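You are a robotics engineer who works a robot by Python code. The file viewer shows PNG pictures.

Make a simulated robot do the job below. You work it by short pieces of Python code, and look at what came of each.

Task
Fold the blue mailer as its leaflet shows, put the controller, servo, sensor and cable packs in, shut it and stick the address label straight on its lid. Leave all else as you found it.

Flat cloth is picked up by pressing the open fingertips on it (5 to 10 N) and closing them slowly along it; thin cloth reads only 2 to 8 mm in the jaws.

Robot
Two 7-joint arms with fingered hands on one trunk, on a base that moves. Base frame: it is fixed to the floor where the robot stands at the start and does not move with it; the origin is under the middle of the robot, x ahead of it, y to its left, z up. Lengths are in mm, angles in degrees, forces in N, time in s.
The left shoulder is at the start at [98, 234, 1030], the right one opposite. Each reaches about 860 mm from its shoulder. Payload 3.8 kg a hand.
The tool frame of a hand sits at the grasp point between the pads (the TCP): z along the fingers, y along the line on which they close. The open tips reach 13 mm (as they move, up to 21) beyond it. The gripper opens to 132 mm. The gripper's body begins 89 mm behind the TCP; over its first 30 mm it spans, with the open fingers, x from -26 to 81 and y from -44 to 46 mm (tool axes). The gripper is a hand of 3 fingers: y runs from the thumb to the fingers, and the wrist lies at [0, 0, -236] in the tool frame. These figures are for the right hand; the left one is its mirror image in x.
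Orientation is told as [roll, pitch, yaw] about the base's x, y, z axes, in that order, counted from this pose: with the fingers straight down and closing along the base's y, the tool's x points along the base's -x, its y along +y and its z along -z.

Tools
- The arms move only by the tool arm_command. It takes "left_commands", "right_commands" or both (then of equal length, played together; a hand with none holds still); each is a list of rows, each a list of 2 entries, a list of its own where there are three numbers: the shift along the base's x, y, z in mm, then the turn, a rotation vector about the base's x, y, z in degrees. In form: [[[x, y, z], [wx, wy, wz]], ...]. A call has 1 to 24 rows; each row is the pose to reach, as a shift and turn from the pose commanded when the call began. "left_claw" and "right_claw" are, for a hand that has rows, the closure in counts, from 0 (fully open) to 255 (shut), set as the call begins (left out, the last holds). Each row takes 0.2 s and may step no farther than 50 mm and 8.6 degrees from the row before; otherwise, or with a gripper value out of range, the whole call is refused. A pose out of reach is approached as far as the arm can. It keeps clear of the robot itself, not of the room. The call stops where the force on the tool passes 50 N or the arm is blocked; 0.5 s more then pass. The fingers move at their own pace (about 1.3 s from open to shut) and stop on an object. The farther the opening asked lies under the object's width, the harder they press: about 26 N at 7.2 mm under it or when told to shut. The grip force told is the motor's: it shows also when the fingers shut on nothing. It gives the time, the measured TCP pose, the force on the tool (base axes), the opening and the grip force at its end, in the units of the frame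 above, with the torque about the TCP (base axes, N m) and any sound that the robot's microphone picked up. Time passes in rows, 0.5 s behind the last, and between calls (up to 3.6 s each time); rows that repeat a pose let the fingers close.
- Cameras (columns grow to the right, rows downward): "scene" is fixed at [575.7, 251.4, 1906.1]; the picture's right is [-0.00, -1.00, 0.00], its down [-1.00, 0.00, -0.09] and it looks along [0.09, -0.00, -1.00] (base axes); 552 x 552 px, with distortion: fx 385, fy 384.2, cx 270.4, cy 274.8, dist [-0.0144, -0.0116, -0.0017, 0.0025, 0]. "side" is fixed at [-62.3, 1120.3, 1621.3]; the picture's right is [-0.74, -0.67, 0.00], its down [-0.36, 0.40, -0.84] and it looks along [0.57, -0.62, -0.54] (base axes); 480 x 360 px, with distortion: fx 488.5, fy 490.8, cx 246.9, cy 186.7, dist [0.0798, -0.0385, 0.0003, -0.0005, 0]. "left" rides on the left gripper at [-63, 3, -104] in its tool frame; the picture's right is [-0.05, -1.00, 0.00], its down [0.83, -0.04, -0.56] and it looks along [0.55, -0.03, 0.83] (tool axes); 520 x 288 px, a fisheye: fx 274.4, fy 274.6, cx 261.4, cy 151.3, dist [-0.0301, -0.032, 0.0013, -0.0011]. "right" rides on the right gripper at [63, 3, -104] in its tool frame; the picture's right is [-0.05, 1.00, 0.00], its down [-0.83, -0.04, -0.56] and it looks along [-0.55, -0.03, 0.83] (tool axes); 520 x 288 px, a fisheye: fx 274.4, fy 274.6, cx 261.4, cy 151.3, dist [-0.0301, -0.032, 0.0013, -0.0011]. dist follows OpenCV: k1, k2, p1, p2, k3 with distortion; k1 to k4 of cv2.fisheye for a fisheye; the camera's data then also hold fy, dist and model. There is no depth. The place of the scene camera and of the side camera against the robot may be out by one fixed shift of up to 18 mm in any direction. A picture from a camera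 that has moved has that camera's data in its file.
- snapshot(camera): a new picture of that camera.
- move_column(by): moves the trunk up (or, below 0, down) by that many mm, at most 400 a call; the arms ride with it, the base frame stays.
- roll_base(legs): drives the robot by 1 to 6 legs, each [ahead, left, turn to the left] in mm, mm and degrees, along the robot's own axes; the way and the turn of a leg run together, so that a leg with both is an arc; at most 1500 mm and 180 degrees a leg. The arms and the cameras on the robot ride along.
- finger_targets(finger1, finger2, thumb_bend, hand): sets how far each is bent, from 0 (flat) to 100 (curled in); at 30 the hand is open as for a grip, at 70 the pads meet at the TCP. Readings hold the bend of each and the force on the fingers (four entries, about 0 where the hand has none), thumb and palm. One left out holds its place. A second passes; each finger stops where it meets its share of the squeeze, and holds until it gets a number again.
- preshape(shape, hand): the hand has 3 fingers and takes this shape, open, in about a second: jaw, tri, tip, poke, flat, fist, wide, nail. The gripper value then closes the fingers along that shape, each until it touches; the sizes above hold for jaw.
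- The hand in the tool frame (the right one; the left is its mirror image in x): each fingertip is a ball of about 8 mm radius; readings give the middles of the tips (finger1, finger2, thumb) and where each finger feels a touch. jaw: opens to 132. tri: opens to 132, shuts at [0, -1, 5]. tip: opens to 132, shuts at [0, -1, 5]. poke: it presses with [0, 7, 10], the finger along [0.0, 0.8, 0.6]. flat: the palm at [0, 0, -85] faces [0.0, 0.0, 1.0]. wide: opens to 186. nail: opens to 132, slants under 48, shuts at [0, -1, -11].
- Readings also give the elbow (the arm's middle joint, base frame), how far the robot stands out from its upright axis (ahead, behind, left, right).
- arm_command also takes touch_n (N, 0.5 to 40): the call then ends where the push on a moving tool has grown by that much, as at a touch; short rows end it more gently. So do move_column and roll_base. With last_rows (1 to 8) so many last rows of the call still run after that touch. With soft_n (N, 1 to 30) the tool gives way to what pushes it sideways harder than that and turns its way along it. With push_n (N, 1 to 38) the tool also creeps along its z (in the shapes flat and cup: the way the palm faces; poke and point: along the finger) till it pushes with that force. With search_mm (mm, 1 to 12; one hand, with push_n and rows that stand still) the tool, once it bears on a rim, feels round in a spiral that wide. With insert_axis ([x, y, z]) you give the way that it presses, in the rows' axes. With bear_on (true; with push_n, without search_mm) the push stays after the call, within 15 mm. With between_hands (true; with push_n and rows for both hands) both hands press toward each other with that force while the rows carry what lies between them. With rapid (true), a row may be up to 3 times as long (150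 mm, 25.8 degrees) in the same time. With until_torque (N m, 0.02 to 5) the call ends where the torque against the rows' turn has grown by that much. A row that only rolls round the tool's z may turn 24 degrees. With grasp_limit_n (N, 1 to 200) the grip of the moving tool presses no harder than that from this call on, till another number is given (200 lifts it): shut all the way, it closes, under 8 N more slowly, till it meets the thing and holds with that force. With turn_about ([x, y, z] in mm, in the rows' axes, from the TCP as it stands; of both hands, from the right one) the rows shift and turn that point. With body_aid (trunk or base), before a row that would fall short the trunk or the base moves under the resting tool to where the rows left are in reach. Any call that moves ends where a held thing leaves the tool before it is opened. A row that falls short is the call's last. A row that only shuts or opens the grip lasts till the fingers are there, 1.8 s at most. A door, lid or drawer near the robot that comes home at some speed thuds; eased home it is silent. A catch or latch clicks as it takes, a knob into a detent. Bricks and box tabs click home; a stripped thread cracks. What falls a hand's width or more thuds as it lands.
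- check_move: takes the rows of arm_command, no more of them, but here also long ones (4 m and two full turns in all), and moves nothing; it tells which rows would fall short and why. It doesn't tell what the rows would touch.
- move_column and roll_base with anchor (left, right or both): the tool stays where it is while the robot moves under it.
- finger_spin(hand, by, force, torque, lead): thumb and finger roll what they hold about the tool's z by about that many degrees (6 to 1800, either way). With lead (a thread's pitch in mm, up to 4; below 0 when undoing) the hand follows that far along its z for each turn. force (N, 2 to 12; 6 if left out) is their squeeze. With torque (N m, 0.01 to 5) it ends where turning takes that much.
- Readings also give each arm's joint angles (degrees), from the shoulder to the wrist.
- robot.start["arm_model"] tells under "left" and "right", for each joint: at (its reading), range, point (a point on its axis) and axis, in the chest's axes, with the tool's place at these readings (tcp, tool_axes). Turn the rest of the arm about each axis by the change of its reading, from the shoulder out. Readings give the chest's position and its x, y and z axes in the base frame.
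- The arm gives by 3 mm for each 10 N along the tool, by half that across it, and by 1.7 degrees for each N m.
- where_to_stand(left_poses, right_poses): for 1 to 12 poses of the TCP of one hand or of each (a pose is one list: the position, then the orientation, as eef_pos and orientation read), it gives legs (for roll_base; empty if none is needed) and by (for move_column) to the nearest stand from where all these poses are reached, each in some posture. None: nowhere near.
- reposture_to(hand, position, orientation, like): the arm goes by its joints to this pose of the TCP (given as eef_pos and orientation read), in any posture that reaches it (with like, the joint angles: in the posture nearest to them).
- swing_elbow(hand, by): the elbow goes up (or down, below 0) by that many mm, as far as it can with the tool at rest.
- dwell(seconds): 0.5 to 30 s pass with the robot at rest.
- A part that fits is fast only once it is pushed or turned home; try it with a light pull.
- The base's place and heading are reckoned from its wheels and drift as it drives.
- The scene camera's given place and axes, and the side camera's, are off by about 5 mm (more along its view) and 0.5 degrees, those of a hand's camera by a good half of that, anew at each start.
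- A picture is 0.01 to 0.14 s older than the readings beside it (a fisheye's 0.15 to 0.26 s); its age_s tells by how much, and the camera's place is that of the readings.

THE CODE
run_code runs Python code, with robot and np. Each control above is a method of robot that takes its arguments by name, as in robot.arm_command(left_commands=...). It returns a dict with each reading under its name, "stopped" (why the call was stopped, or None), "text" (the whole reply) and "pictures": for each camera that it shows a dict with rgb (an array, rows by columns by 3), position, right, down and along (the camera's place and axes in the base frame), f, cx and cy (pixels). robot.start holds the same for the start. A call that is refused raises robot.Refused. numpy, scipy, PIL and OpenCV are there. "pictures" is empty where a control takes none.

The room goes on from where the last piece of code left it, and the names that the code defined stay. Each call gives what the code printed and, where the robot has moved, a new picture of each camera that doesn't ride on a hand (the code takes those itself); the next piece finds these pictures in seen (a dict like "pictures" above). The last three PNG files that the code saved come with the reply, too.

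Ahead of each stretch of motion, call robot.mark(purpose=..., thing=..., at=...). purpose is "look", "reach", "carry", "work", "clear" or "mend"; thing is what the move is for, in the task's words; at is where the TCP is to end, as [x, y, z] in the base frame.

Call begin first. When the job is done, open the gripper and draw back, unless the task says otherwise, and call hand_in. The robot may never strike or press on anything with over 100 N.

Request:
begin()

```text
The code runs in /workdir/runs/start0.
t: 0.0
left_eef_pos: [359.3, 97.5, 952.5]
left_orientation: [0.1, 0.0, 0.0]
left_wrist_force: [0.2, -0.2, 0.2]
left_moment: [0.02, 0.0, 0.0]
left_opening: 132.0
left_finger_force: 0.2
left_shape: jaw
left_bend: [30.0, 30.0, 30.0]
left_finger forces: [0.0, 0.0, 0.0, 0.1, 0.0, 0.0]
left_fingertips: [[-12.0, 74.5, 4.9], [12.1, 73.7, 4.5], [0.8, -75.2, 4.5]]
left_joint angles: [117.4, 56.5, -45.9, 126.0, -66.7, 109.9, 11.5]
left_elbow: [386.3, 374.9, 1076.3]
right_eef_pos: [459.6, -215.8, 1028.6]
right_orientation: [0.0, 0.0, -0.1]
right_wrist_force: [-0.1, 1.0, -0.1]
right_moment: [-0.01, 0.02, -0.01]
right_opening: 131.9
right_finger_force: 0.0
right_shape: jaw
right_bend: [30.0, 30.0, 30.0]
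right_finger forces: [0.0, 0.0, 0.1, 0.0, 0.0, 0.0]
right_fingertips: [[12.1, 73.9, 5.2], [-11.5, 73.8, 6.1], [-0.3, -75.1, 4.1]]
right_joint angles: [150.8, -19.4, 88.9, 104.5, 67.9, 115.2, 29.7]
right_elbow: [303.4, 1.3, 1126.2]
trunk travel left (down, up): [-325.0, 157.0]
robot x, y, heading: [0.2, 1.0, -0.2]
stands out: [509.0, 283.0, 444.0, 315.0]
chest position: [51.2, 0.6, 1024.5]
chest axes: [[0.8578, 0.0, -0.514], [0.0, 1.0, 0.0], [0.514, 0.0, 0.8578]]
at 0 s; pictures: scene, side
```

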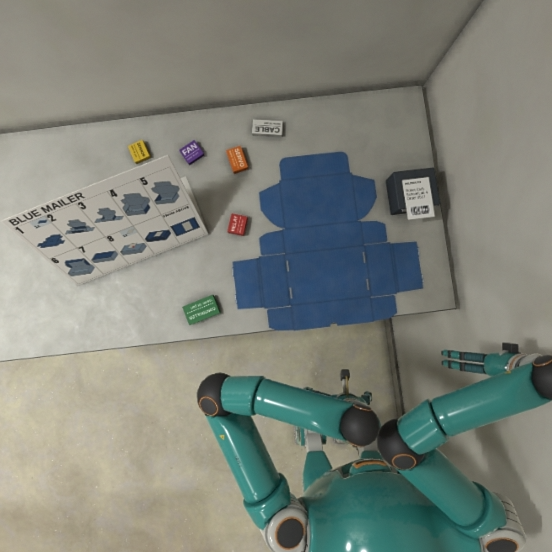

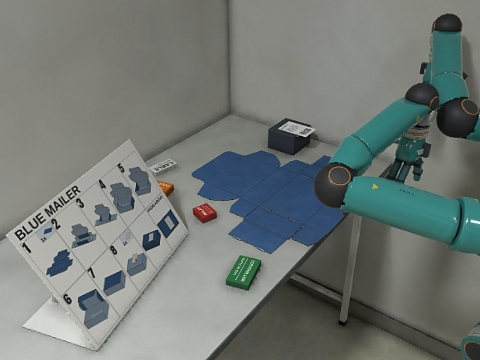

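```python
import cv2, os
from PIL import Image
print(robot.start.keys())
print(robot.start['arm_model'])
P=robot.start['pictures']
for k,v in P.items():
    print(k,{a:(b if a!='rgb' else b.shape) for a,b in v.items()})
def save(name,img,crop=None,s=1):
    im=Image.fromarray(img)
    if crop: im=im.crop(crop)
    im=im.resize((int(im.width*s),int(im.height*s)),Image.LANCZOS)
    im.save(name)
save('a.png',P['scene']['rgb'],(0,130,230,300),6)
save('b.png',P['side']['rgb'],(0,130,200,360),6)
save('c.png',P['scene']['rgb'],(160,100,470,350),4.5)
print(os.getcwd())
```

```text
dict_keys(['stopped', 'text', 't', 'left_eef_pos', 'left_orientation', 'left_wrist_force', 'left_moment', 'left_opening', 'left_finger_force', 'left_shape', 'left_bend', 'left_finger forces', 'left_fingertips', 'left_joint angles', 'left_elbow', 'right_eef_pos', 'right_orientation', 'right_wrist_force', 'right_moment', 'right_opening', 'right_finger_force', 'right_shape', 'right_bend', 'right_finger forces', 'right_fingertips', 'right_joint angles', 'right_elbow', 'trunk travel left (down, up)', 'robot x, y, heading', 'stands out', 'chest position', 'chest axes', 'pictures', 'arm_model'])
{'left': {'at': [117.44, 56.54, -45.92, 126.02, -66.72, 109.91, 11.51], 'range': [[-66.0, 170.0], [-23.0, 147.0], [-147.0, 147.0], [2.0, 144.0], [-164.0, 164.0], [-115.0, 115.0], [-172.0, 172.0]], 'point': [[20.0, 173.9, 0.0], [38.1, 234.1, 28.5], [104.5, 282.5, 79.5], [261.8, 372.5, 217.2], [247.7, 283.3, 259.4], [179.8, 96.8, 299.0], [208.0, 96.8, 251.9]], 'axis': [[0.0, -0.9553, -0.2955], [-0.4609, -0.2623, 0.8478], [-0.6862, -0.5005, -0.5278], [0.7226, -0.3855, -0.5738], [0.3358, 0.9213, -0.1961], [0.8406, -0.1992, 0.5037], [-0.5139, 0.0002, 0.8578]], 'slides': [False, False, False, False, False, False, False],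 'tcp': [301.2, 96.8, 96.3], 'tool_axes': [[-0.8578, -0.0003, -0.5139], [-0.0002, 1.0, -0.0003], [0.5139, -0.0002, -0.8578]]}, 'right': {'at': [150.84, -19.38, 88.89, 104.53, 67.93, 115.16, 29.73], 'range': [[-66.0, 170.0], [-23.0, 147.0], [-147.0, 147.0], [2.0, 144.0], [-164.0, 164.0], [-115.0, 115.0], [-172.0, 172.0]], 'point': [[20.0, -173.9, 0.0], [29.9, -231.6, 36.5], [67.8, -156.5, 84.3], [164.2, 0.6, 217.7], [193.3, -56.5, 294.1], [227.0, -215.6, 414.6], [255.3, -215.6, 367.4]], 'axis': [[0.0, -0.9553, 0.2955], [0.8732, -0.144, -0.4656], [0.3914, 0.7764, 0.4939], [0.8787, -0.1558, -0.4513], [0.1664, -0.7859, 0.5955], [0.7448, 0.496, 0.4464], [0.5141, -0.0001, -0.8577]], 'slides': [False, False, False, False, False, False, False], 'tcp': [348.5, -215.6, 211.9], 'tool_axes': [[-0.8577, 0.0, -0.5141], [0.0, 1.0, -0.0001], [0.5141, -0.0001, -0.8577]]}}
scene {'position': array([ 575.7,  251.4, 1906.1]), 'right': array([-0.0033, -1.    ,  0.    ]), 'down': array([-0.9959,  0.0033, -0.0909]), 'along': array([ 9.090e-02, -3.000e-04, -9.959e-01]), 'f': 385.0, 'cx': 270.4, 'cy': 274.8, 'fy': 384.2, 'dist': array([-0.0144, -0.0116, -0.0017,  0.0025,  0.    ]), 'model': 'radial', 'age_s': 0.123, 'rgb': (552, 552, 3)}
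right {'position': array([ 396.8, -211.6, 1133. ]), 'right': array([5.310e-02, 9.986e-01, 2.000e-04]), 'down': array([ 0.831 , -0.0442,  0.5546]), 'along': array([ 0.5539, -0.0293, -0.8321]), 'f': 274.4, 'cx': 261.4, 'cy': 151.3, 'fy': 274.6, 'dist': array([-0.0301, -0.032 ,  0.0013, -0.0011]), 'model': 'fisheye', 'age_s': 0.178, 'rgb': (288, 520, 3)}
left {'position': array([ 421.5,   98.7, 1055.8]), 'right': array([ 5.100e-02, -9.987e-01,  4.000e-04]), 'down': array([-0.8297, -0.0421,  0.5565]), 'along': array([-0.5558, -0.0287, -0.8309]), 'f': 274.4, 'cx': 261.4, 'cy': 151.3, 'fy': 274.6, 'dist': array([-0.0301, -0.032 ,  0.0013, -0.0011]), 'model': 'fisheye', 'age_s': 0.189, 'rgb': (288, 520, 3)}
side {'position': array([ -62.3, 1120.3, 1621.3]), 'right': array([-0.7381, -0.6747,  0.    ]), 'down': array([-0.3644,  0.3987, -0.8416]), 'along': array([ 0.5678, -0.6212, -0.5401]), 'f': 488.5, 'cx': 246.9, 'cy': 186.7, 'fy': 490.8, 'dist': array([ 0.0798, -0.0385,  0.0003, -0.0005,  0.    ]), 'model': 'radial', 'age_s': 0.132, 'rgb': (360, 480, 3)}
/workdir/runs/start0
at 0 s; pictures: a.png, b.png, c.png
```

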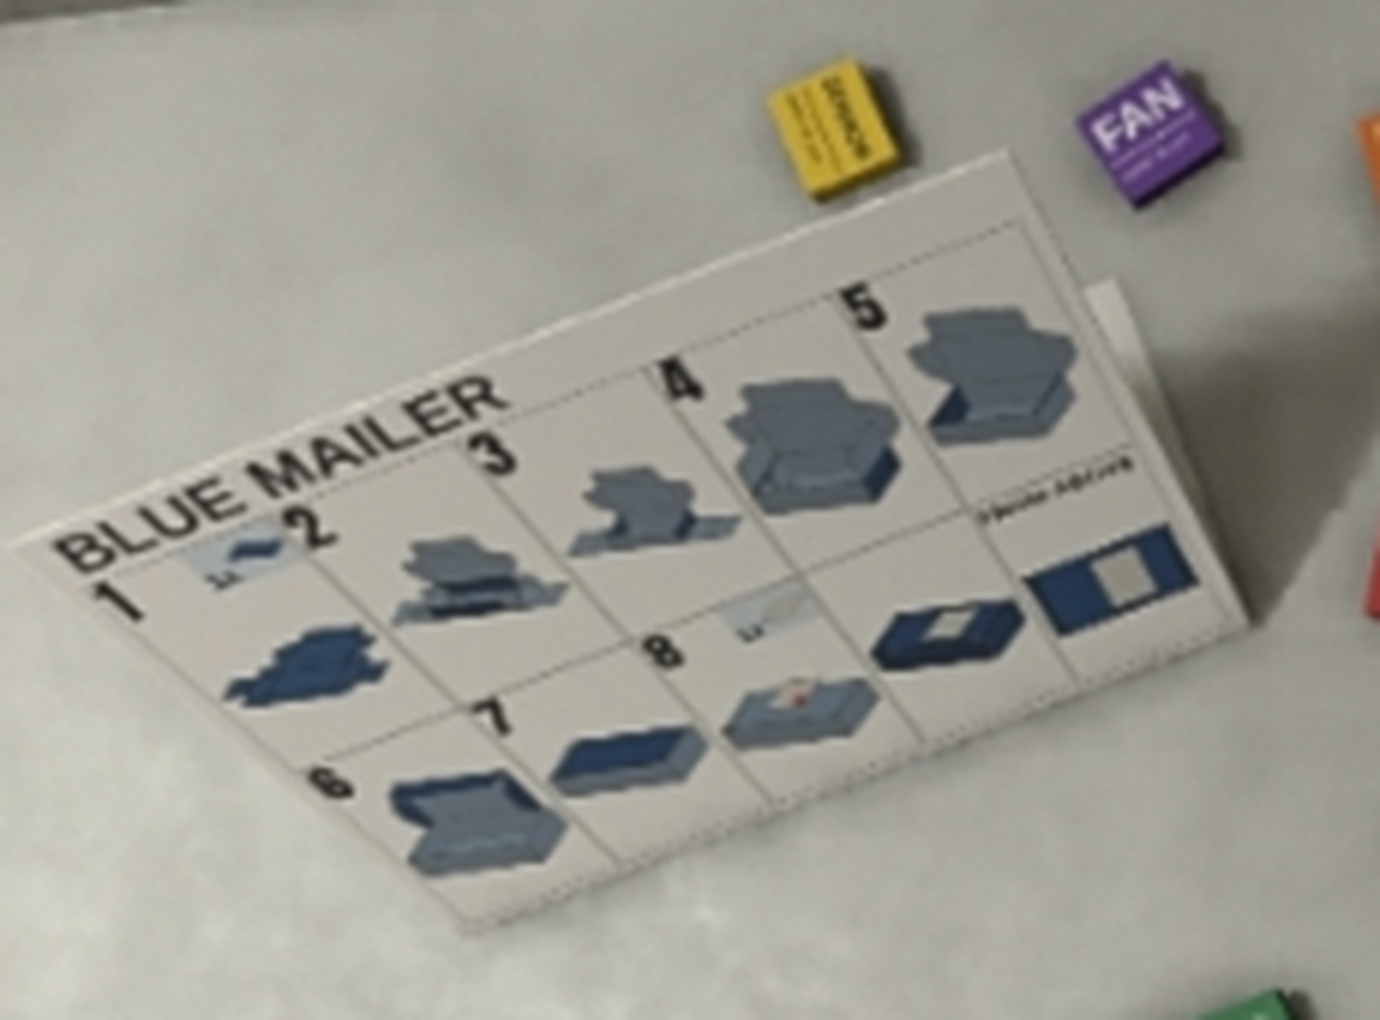

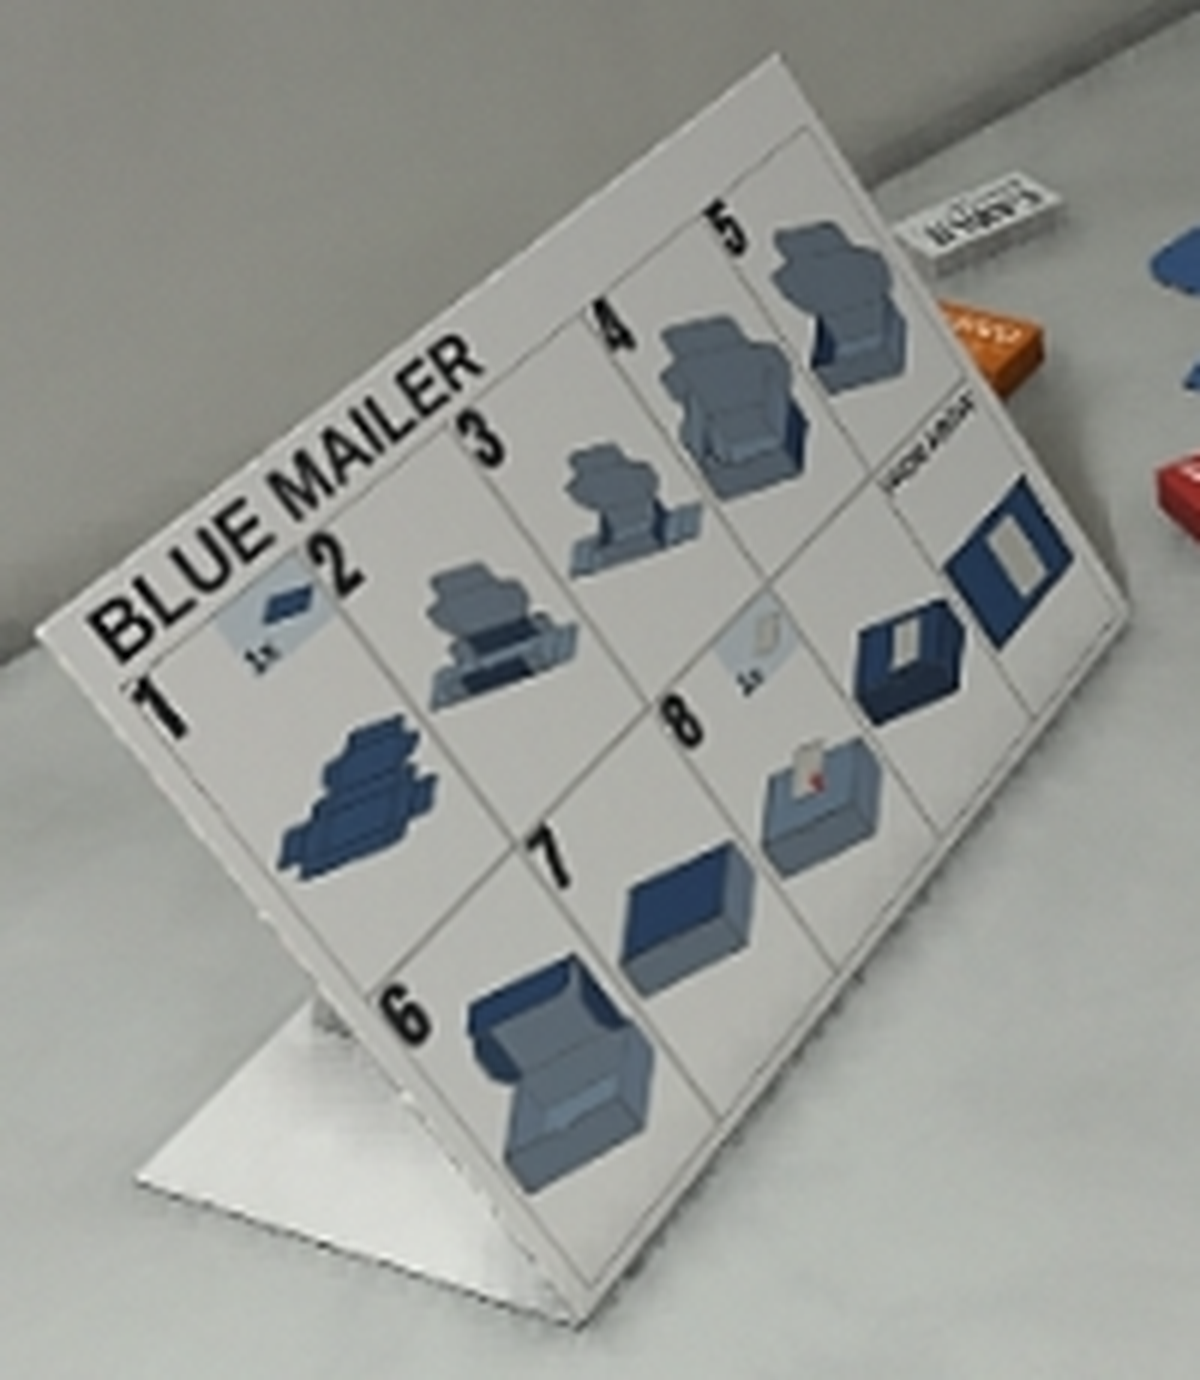

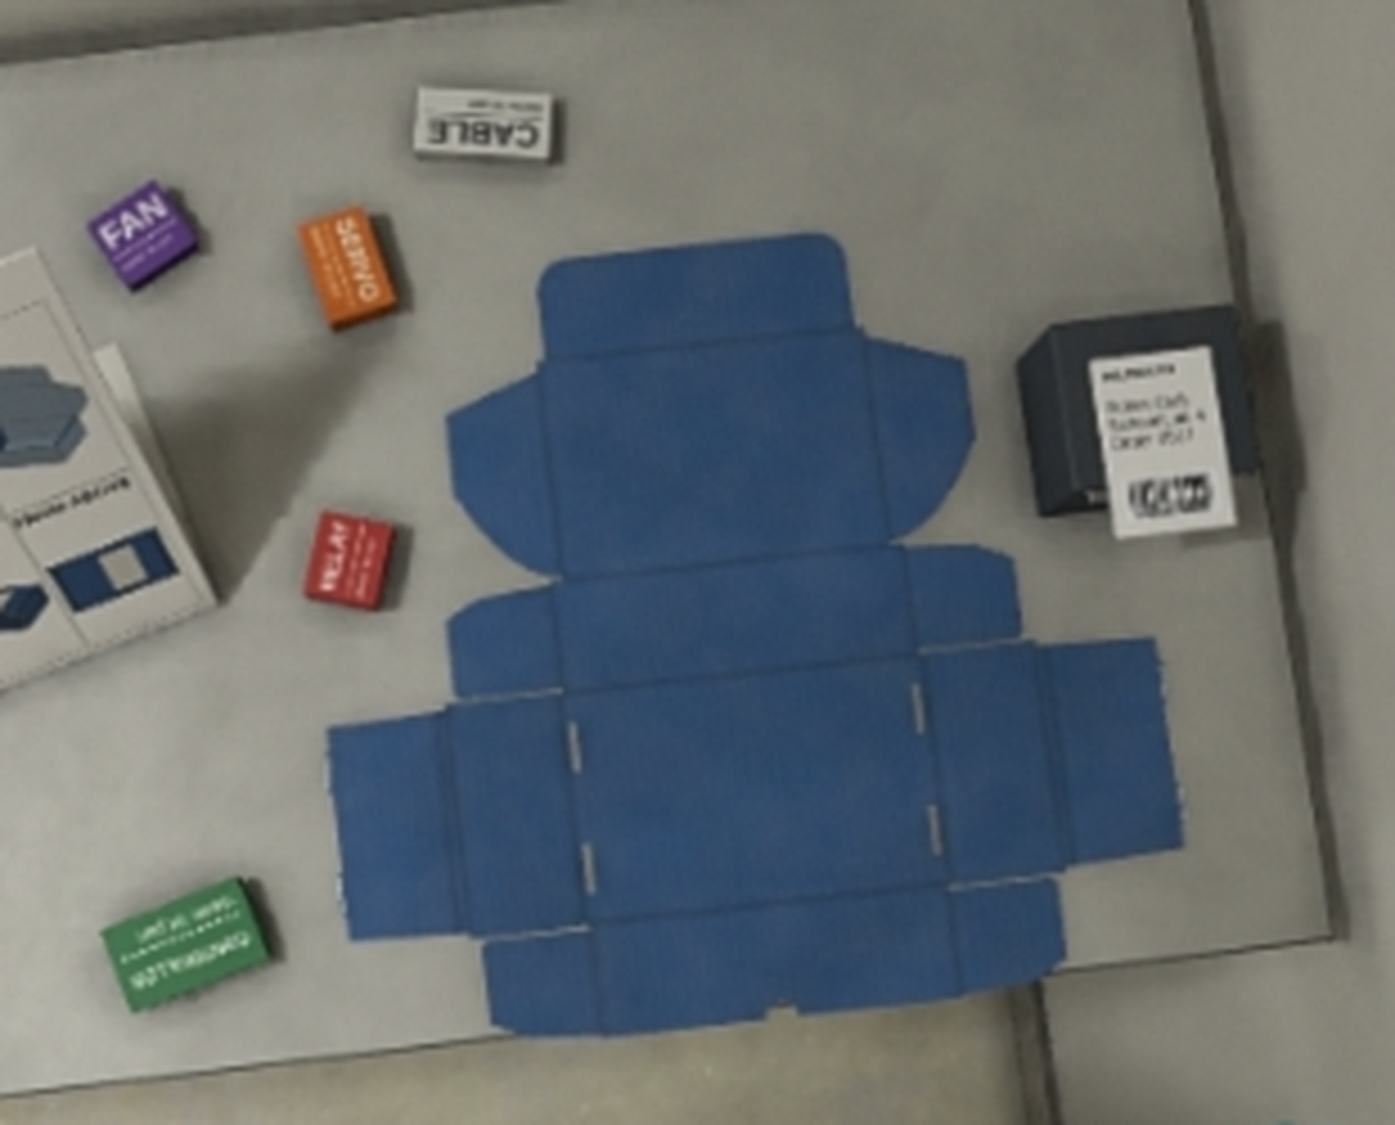

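```python
def snap(cam,n=1):
    L=[robot.snapshot(camera=cam)['pictures'][cam] for i in range(n)]
    p=dict(L[-1]); p['rgb']=np.mean([l['rgb'].astype(float) for l in L],0).round().astype(np.uint8)
    return p
S=snap('scene',8); D=snap('side',8); L=snap('left'); R=snap('right')
save('a.png',np.vstack([L['rgb'],R['rgb']]),None,2)
save('b.png',D['rgb'],(150,100,380,300),6)
save('c.png',S['rgb'],None,2.5)
```

```text
at 0 s; pictures: a.png, b.png, c.png
```

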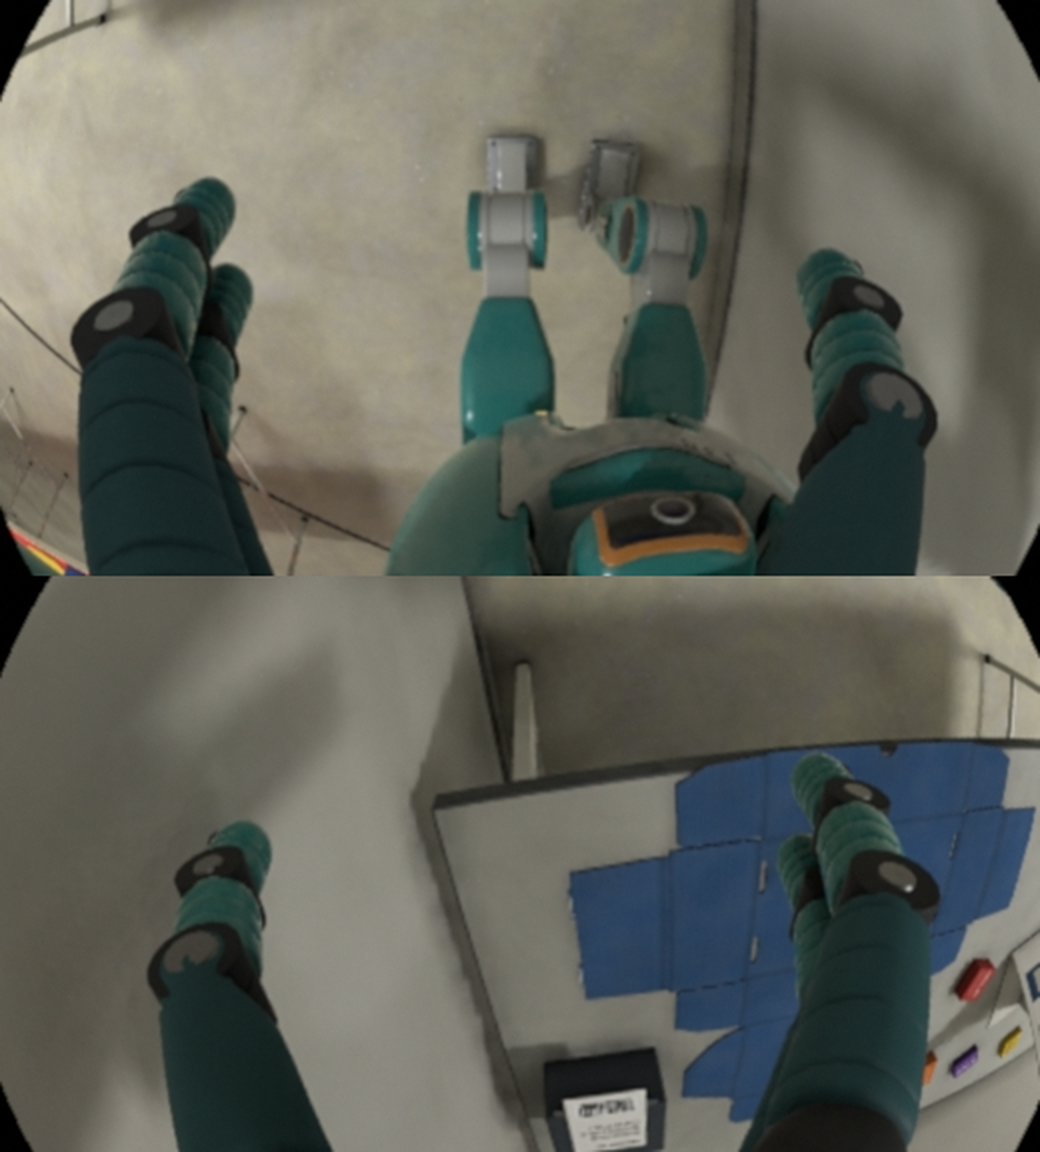

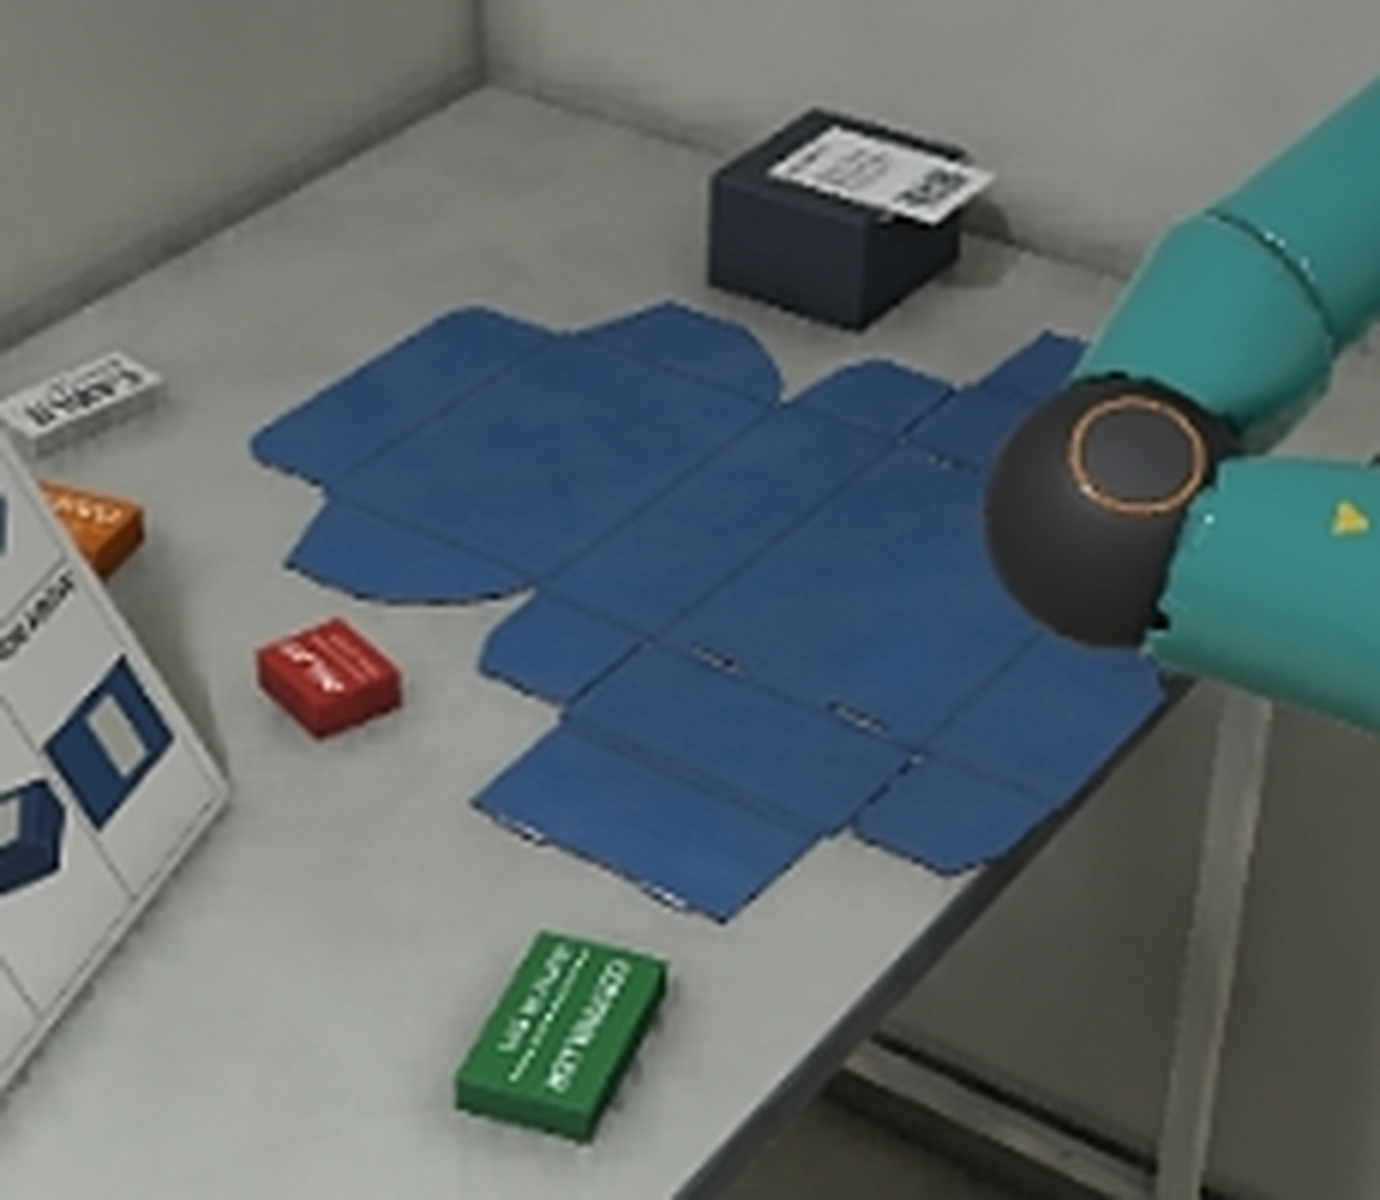

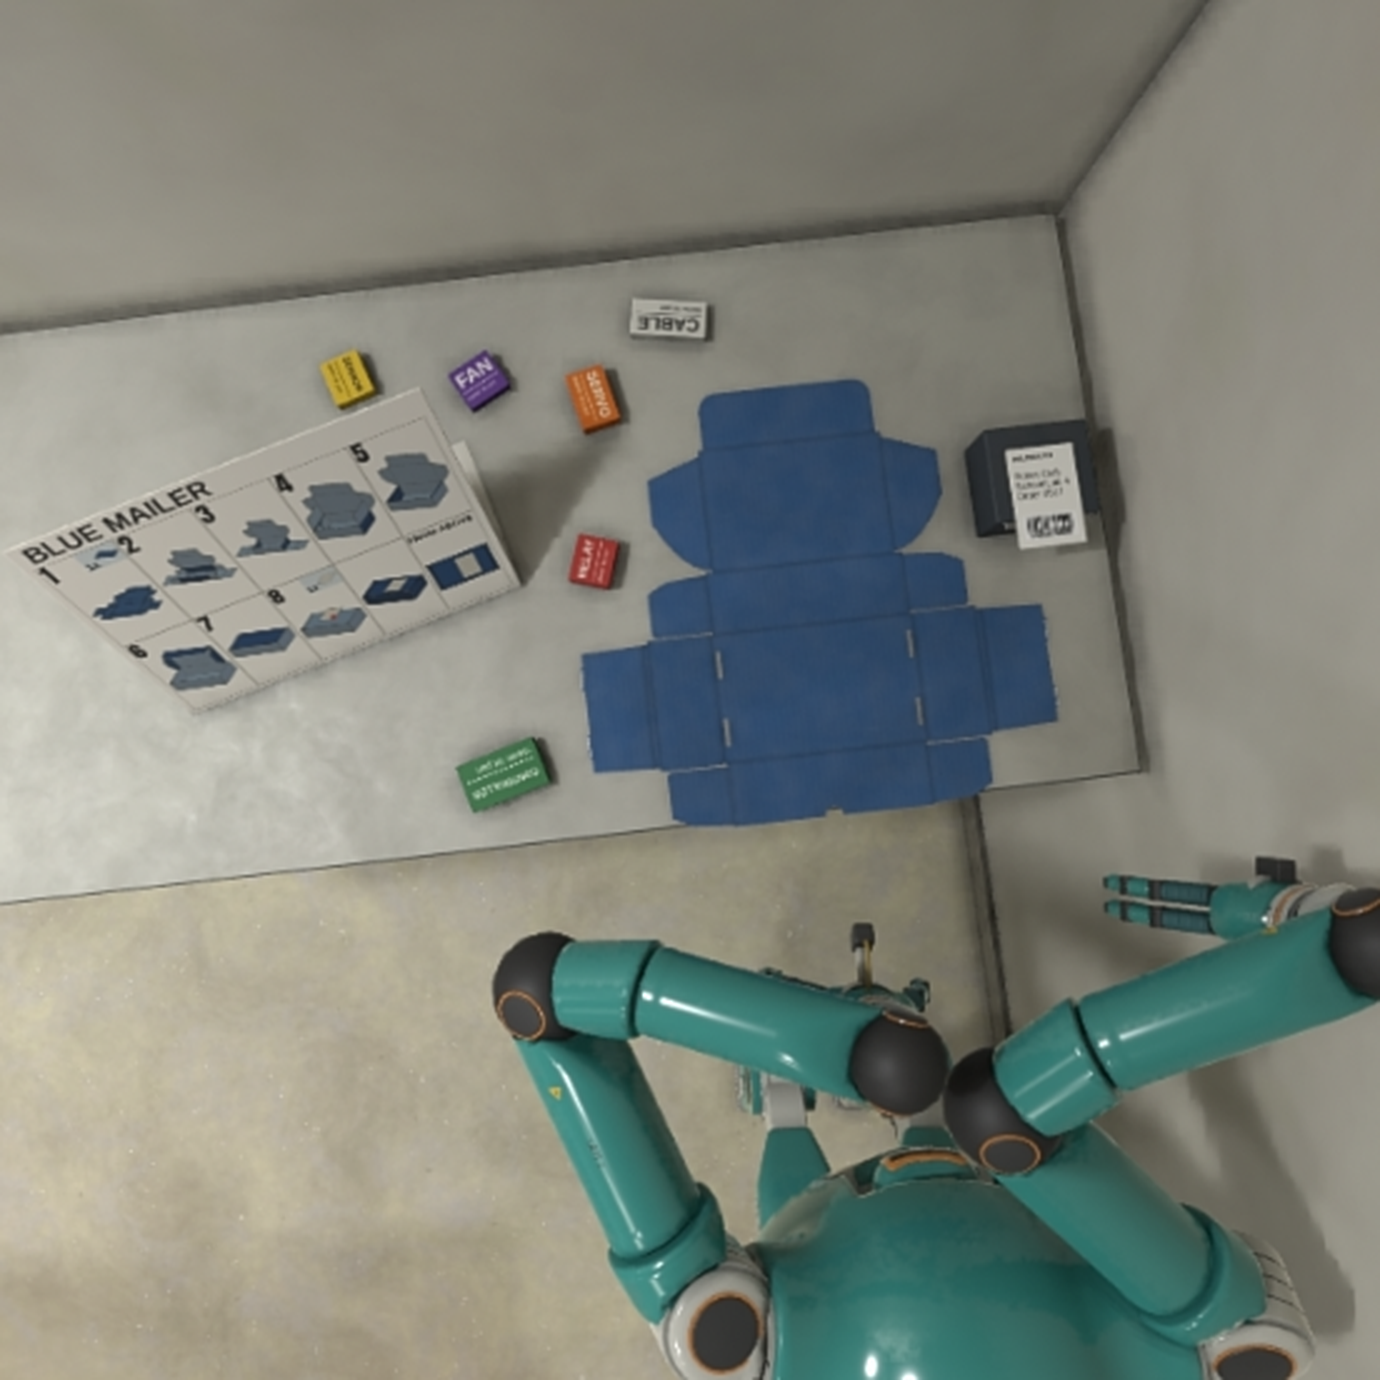

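```python
def Kof(p): return np.array([[p['f'],0,p['cx']],[0,p.get('fy',p['f']),p['cy']],[0,0,1.]])
def Rof(p): return np.array([p['right'],p['down'],p['along']])
def ray(p,uv):
    uv=np.array(uv,float).reshape(-1,1,2)
    if p.get('model')=='fisheye': n=cv2.fisheye.undistortPoints(uv,Kof(p),np.array(p['dist'],float))
    else: n=cv2.undistortPoints(uv,Kof(p),np.array(p['dist'],float))
    n=n.reshape(-1,2); d=np.c_[n,np.ones(len(n))]@Rof(p)
    return d/np.linalg.norm(d,axis=1)[:,None]
def onz(p,uv,z):
    d=ray(p,uv); o=np.array(p['position']); t=(z-o[2])/d[:,2]
    return (o+d*t[:,None]).squeeze()
def proj(p,X):
    X=np.array(X,float).reshape(-1,3); c=(X-p['position'])@Rof(p).T
    if p.get('model')=='fisheye':
        r=np.hypot(c[:,0],c[:,1]); th=np.arctan2(r,c[:,2]); k=p['dist']
        td=th*(1+k[0]*th**2+k[1]*th**4+k[2]*th**6+k[3]*th**8)
        s=td/np.maximum(r,1e-9)
        return np.c_[p['f']*c[:,0]*s+p['cx'],p['fy']*c[:,1]*s+p['cy']].squeeze()
    uv,_=cv2.projectPoints(c,np.zeros(3),np.zeros(3),Kof(p),np.array(p['dist'],float))
    return uv.reshape(-1,2).squeeze()
def tri(obs):
    A=np.zeros((3,3));b=np.zeros(3)
    for p,uv in obs:
        d=ray(p,uv)[0];M=np.eye(3)-np.outer(d,d);A+=M;b+=M@p['position']
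    X=np.linalg.solve(A,b)
    return X,[np.round(proj(p,X)-uv,1) for p,uv in obs]
np.set_printoptions(precision=1,suppress=True,linewidth=160)
sc=lambda x,y:(160+(x+.5)/4.5-.5,100+(y+.5)/4.5-.5)
sd=lambda x,y:(150+(x+.5)/6-.5,100+(y+.5)/6-.5)
rr=lambda x,y:((x+.5)/2-.5,(y-576+.5)/2-.5)
print(tri([(S,sc(328,729)),(D,sd(472,803))]))
print(tri([(S,sc(351,940)),(D,sd(723,922))]))
print(tri([(S,sc(447,415)),(D,sd(286,567))]))
print(tri([(S,sc(966,359)),(D,sd(670,301))]))
print(tri([(S,sc(1156,637)),(D,sd(1047,331))]))
print(tri([(S,sc(1156,637)),(D,sd(1047,331)),(R,rr(586,998))]))
print(tri([(S,sc(1156,637)),(R,rr(586,998))]))
print(tri([(S,sc(1184,847)),(R,rr(570,872))]))
print(tri([(S,sc(1333,937)),(R,rr(436,810))]))
print('label')
print(tri([(S,sc(1117,538)),(D,sd(936,226))]))
print(tri([(S,sc(1236,526)),(D,sd(998,174))]))
print(tri([(S,sc(1090,357)),(D,sd(768,174))]))
print(tri([(S,sc(1209,346)),(D,sd(835,127))]))
```

```text
(array([713.5, 359.2, 771.2]), [array([1.4, 1.8]), array([-2.4, -0.4])])
(array([573.9, 343.6, 769.1]), [array([1.5, 2. ]), array([-2.8, -0.3])])
(array([926.2, 280.8, 770. ]), [array([1.4, 1.8]), array([-2.1, -0.5])])
(array([961.5, -66.8, 775.6]), [array([1.4, 1.8]), array([-1.9, -0.3])])
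(array([ 771.6, -187.9,  775.2]), [array([1.6, 2.1]), array([-2.2, -0. ])])
(array([ 766.9, -178.5,  782.9]), [array([-0.5,  3.2]), array([-2.4, -0.5]), array([-2.8,  1.2])])
(array([ 774.4, -177. ,  777.6]), [array([-1.8,  1. ]), array([-2.3,  1.9])])
(array([ 635.1, -191.7,  774.8]), [array([-1.7,  1.2]), array([-2.6,  2.6])])
(array([ 577.1, -290.3,  768.4]), [array([-1.5,  0.7]), array([-2.4,  2. ])])
label
(array([ 821.7, -138.4,  846.2]), [array([1.6, 2.1]), array([-2.1, -0.1])])
(array([ 828.9, -210.5,  850.7]), [array([1.4, 1.8]), array([-1.8, -0. ])])
(array([ 937.3, -125.5,  846.7]), [array([1.6, 2.2]), array([-2.1, -0.3])])
(array([ 943.9, -199.2,  849.4]), [array([1.5, 2. ]), array([-1.9, -0.2])])
at 0 s; pictures: none, as the robot has not moved
```

```python
def ortho(p,z,x0,x1,y0,y1,s=2,org=(0,0),ang=0):
    # picture: up = +x, left=+y (in frame org/ang)
    xs=np.arange(x1,x0,-1/s); ys=np.arange(y1,y0,-1/s)
    Y,X=np.meshgrid(ys,xs); c,sn=np.cos(np.radians(ang)),np.sin(np.radians(ang))
    W=np.c_[org[0]+c*X.ravel()-sn*Y.ravel(),org[1]+sn*X.ravel()+c*Y.ravel(),np.full(X.size,z)]
    uv=proj(p,W).astype(np.float32).reshape(X.shape+(2,))
    return cv2.remap(p['rgb'],uv[...,0],uv[...,1],cv2.INTER_CUBIC)
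def grid(im,x0,x1,y0,y1,s,step=50):
    im=im.copy()
    for x in range(int(np.ceil(x0/step)*step),int(x1)+1,step):
        r=int((x1-x)*s); cv2.line(im,(0,r),(12,r),(255,255,0),1); cv2.putText(im,str(x),(14,r+4),0,.4,(255,255,0),1)
        for y in range(int(np.ceil(y0/step)*step),int(y1)+1,step): cv2.circle(im,(int((y1-y)*s),r),1,(255,255,0),-1)
    for y in range(int(np.ceil(y0/step)*step),int(y1)+1,step):
        c=int((y1-y)*s); cv2.line(im,(c,0),(c,12),(255,255,0),1); cv2.putText(im,str(y),(c-12,24),0,.4,(255,255,0),1)
    return im
for n,uv in dict(bl=(562,692),br=(920,651),fl=(592,927),fr=(948,887)).items(): print(n,onz(S,sc(*uv),772))
cs=np.array([onz(S,sc(*uv),772) for uv in [(562,692),(920,651),(592,927),(948,887)]])
org=cs.mean(0)[:2]; v=cs[0]-cs[1]+cs[2]-cs[3]; ang=np.degrees(np.arctan2(-v[0],v[1])); print(org,ang)
im=ortho(S,772,-160,420,-320,320,2,org,ang)
im=np.clip((im.astype(float)-20)*1.7,0,255).astype(np.uint8)
save('a.png',grid(im,-160,420,-320,320,2))
```

```text
bl [743.1 209.  772. ]
br [769.6 -28.  772. ]
fl [587.9 190.4 772. ]
fr [613.2 -42.4 772. ]
[678.5  82.2] 6.291513684396457
at 0 s; pictures: a.png
```

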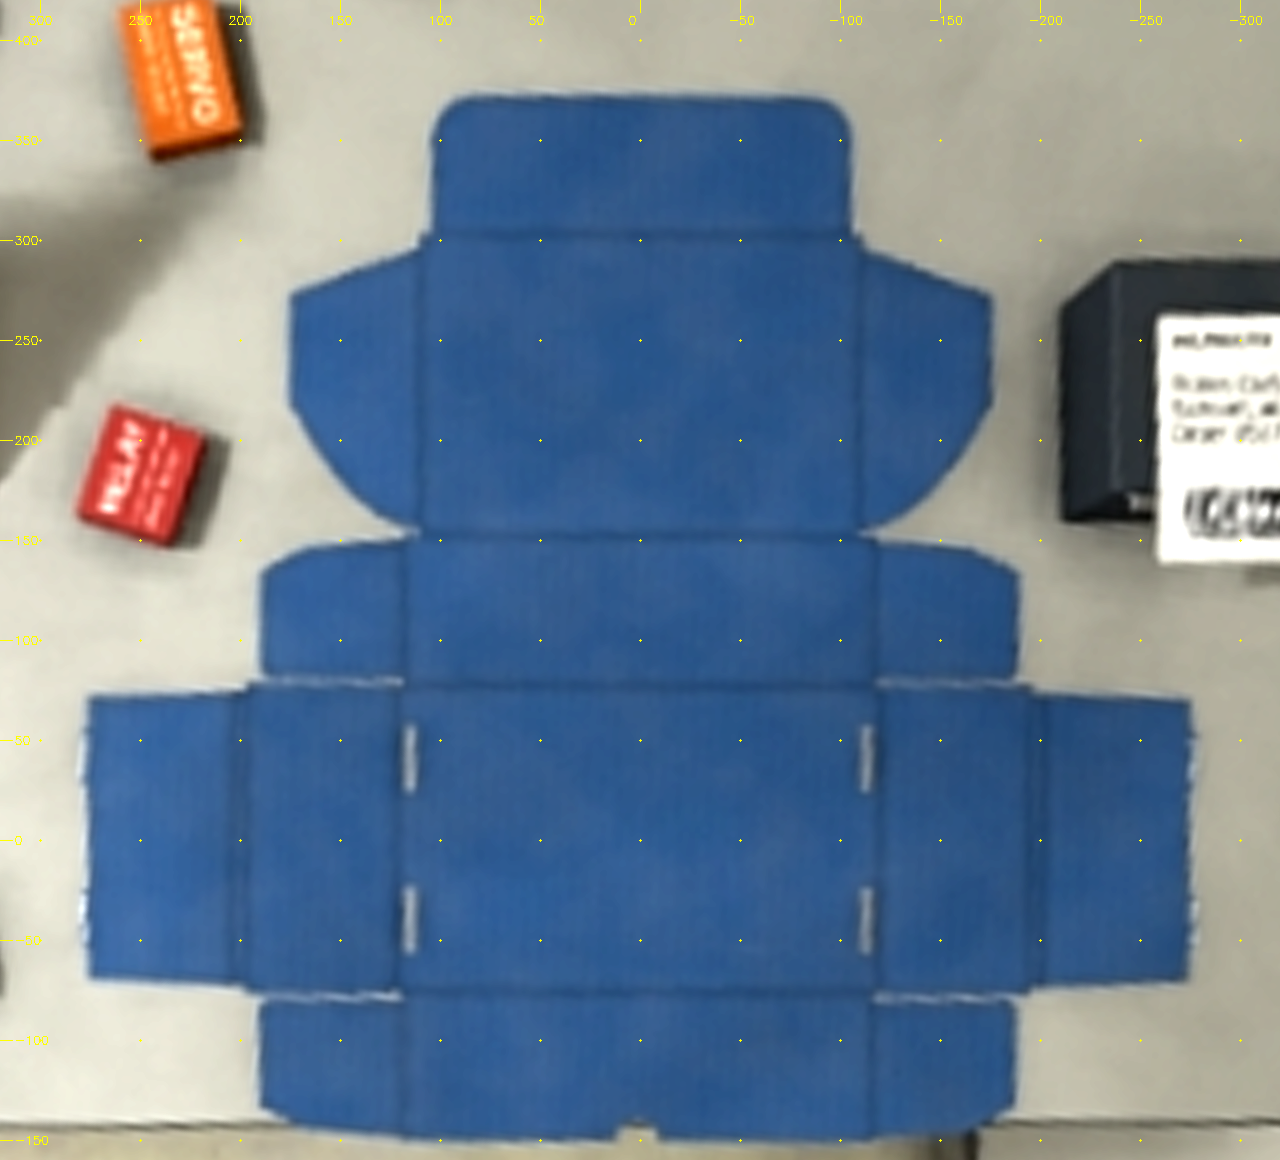

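```python
S=snap('scene',16); D=snap('side',16)
sa=lambda x,y:((x+.5)/6-.5,130+(y+.5)/6-.5)
qS=np.array([sa(15,541),sa(1006,150),sa(1250,625),sa(467,936)],np.float32)
qD=np.array([sa(35,632),sa(777,55),sa(1130,610),sa(583,1328)],np.float32)
for a,b in zip(qS,qD): print(tri([(S,a),(D,b)]))
W,H=1500,960
dst=np.array([[0,0],[W,0],[W,H],[0,H]],np.float32)
o1=cv2.warpPerspective(S['rgb'],cv2.getPerspectiveTransform(qS,dst),(W,H),flags=cv2.INTER_LANCZOS4)
o2=cv2.warpPerspective(D['rgb'],cv2.getPerspectiveTransform(qD,dst),(W,H),flags=cv2.INTER_LANCZOS4)
save('a.png',o1);save('b.png',o2)
```

```text
(array([ 785.4,  878.8, 1031.8]), [array([0.7, 0.5]), array([-0.9, -0.4])])
(array([ 934.3,  488.3, 1039.3]), [array([1.3, 1.4]), array([-1.5, -0.6])])
(array([797.6, 432.9, 777.4]), [array([1.3, 1.5]), array([-2. , -0.5])])
(array([645. , 824.1, 766. ]), [array([1.3, 1.3]), array([-2.4, -0.6])])
at 0 s; pictures: a.png, b.png
```

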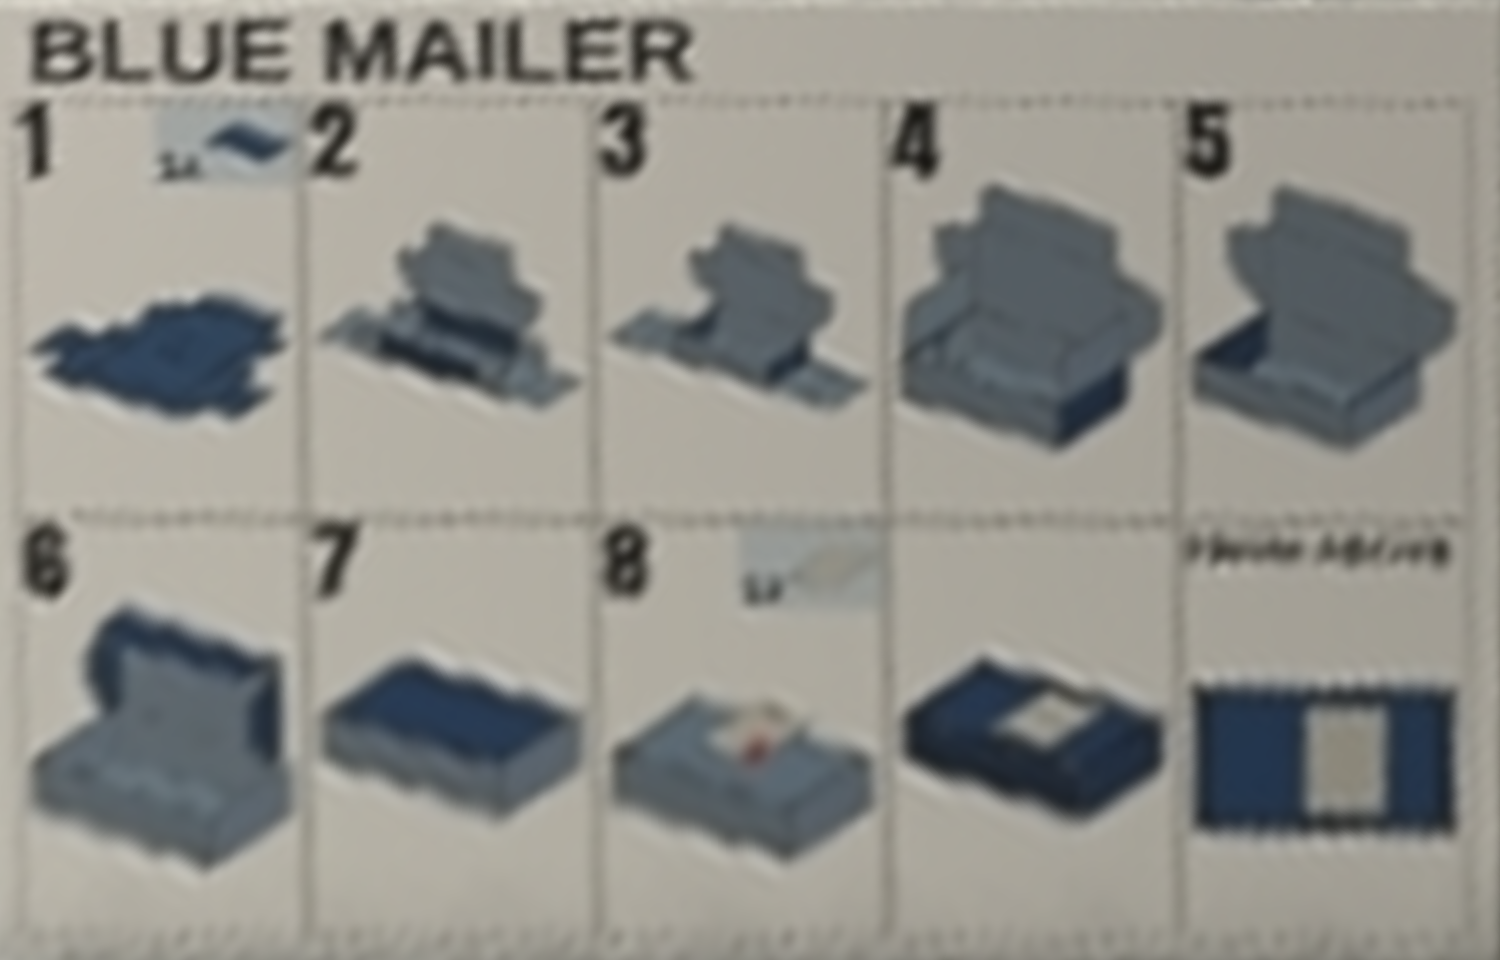

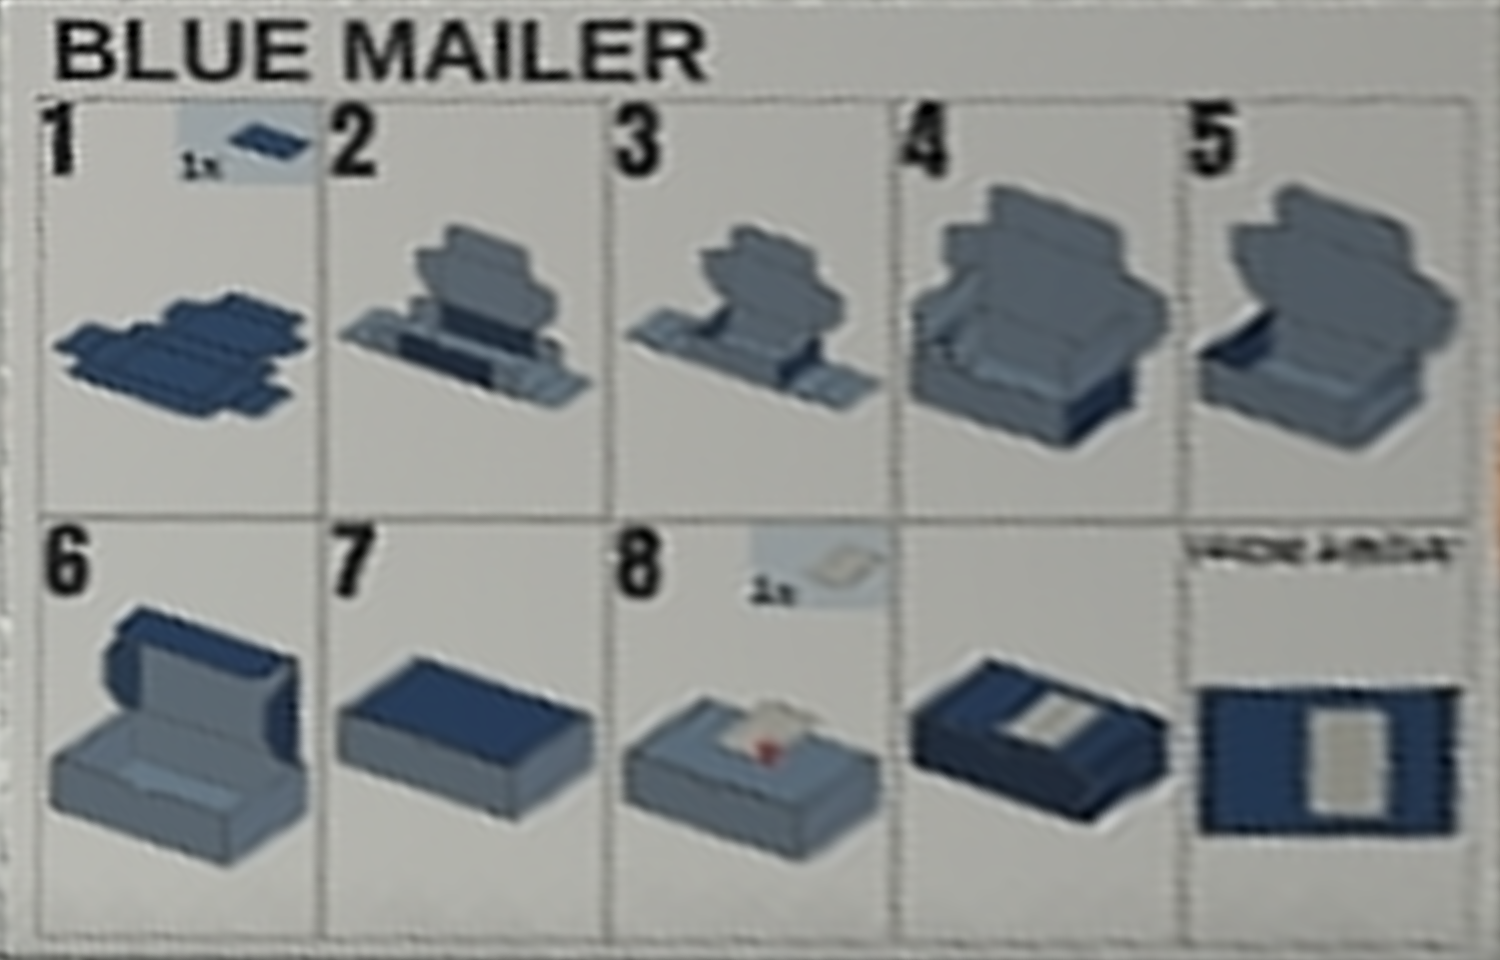

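```python
from scipy.spatial.transform import Rotation as Ro
R0=np.diag([-1.,1,-1])
def ori2R(o): return Ro.from_euler('xyz',o,degrees=True).as_matrix()@R0
def R2ori(M): return Ro.from_matrix(M@R0.T).as_euler('xyz',degrees=True)
st=robot.start
def totool(p,hand,r):
    M=ori2R(r[hand+'_orientation']); t=np.array(r[hand+'_eef_pos'])
    q=dict(p); q['position']=M.T@(p['position']-t)
    for k in('right','down','along'): q[k]=M.T@p[k]
    return q
Rt=totool(R,'right',st); Lt=totool(L,'left',st)
print(Rt['position'],Lt['position'])
def onx(p,uv,x):
    d=ray(p,uv)[0]; return p['position']+d*(x-p['position'][0])/d[0]
print(proj(Rt,st['right_fingertips']))
for n,uv,x in [('th j2',rr(190,955),11),('th j3',rr(206,866),10),('f j2',rr(897,875),23),('f j3',rr(857,793),22)]: print(n,onx(Rt,uv,x))
Rr=snap('right',6)
save('a.png',Rr['rgb'],(50,70,200,288),5);save('b.png',Rr['rgb'],(360,70,510,288),5)
# robot body
for n,uv,z in [('chest front',(368,460),1000),('knee',(313,442),400),('knee',(313,442),100)]: print(n,onz(S,uv,z))
l2=lambda x,y:((x+.5)/2-.5,(y+.5)/2-.5)
print(tri([(S,(313.5,443)),(L,l2(508,230))]))
print(tri([(S,(370,463)),(L,l2(660,470))]))
```

```text
[  62.8    4.1 -104.4] [ -62.2    1.4 -103.3]
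[[409.7 106.9]
 [400.  146.6]
 [115.8 143. ]]
th j2 [ 11.  -55.5 -45.5]
th j3 [ 10.  -69.3 -14.4]
f j2 [ 23.   58.6 -47.9]
f j3 [ 22.   69.4 -17. ]
chest front [ 233.1   31.1 1000. ]
knee [ 73.8  92.2 400. ]
knee [-26.1  60.5 100. ]
(array([ 54.1,  92.8, 327.7]), [array([-2.6, -2.1]), array([3.2, 2.8])])
(array([167.9,  -3.9, 851.5]), [array([-2.4,  0.5]), array([ 5.1, -0.4])])
at 0 s; pictures: a.png, b.png
```

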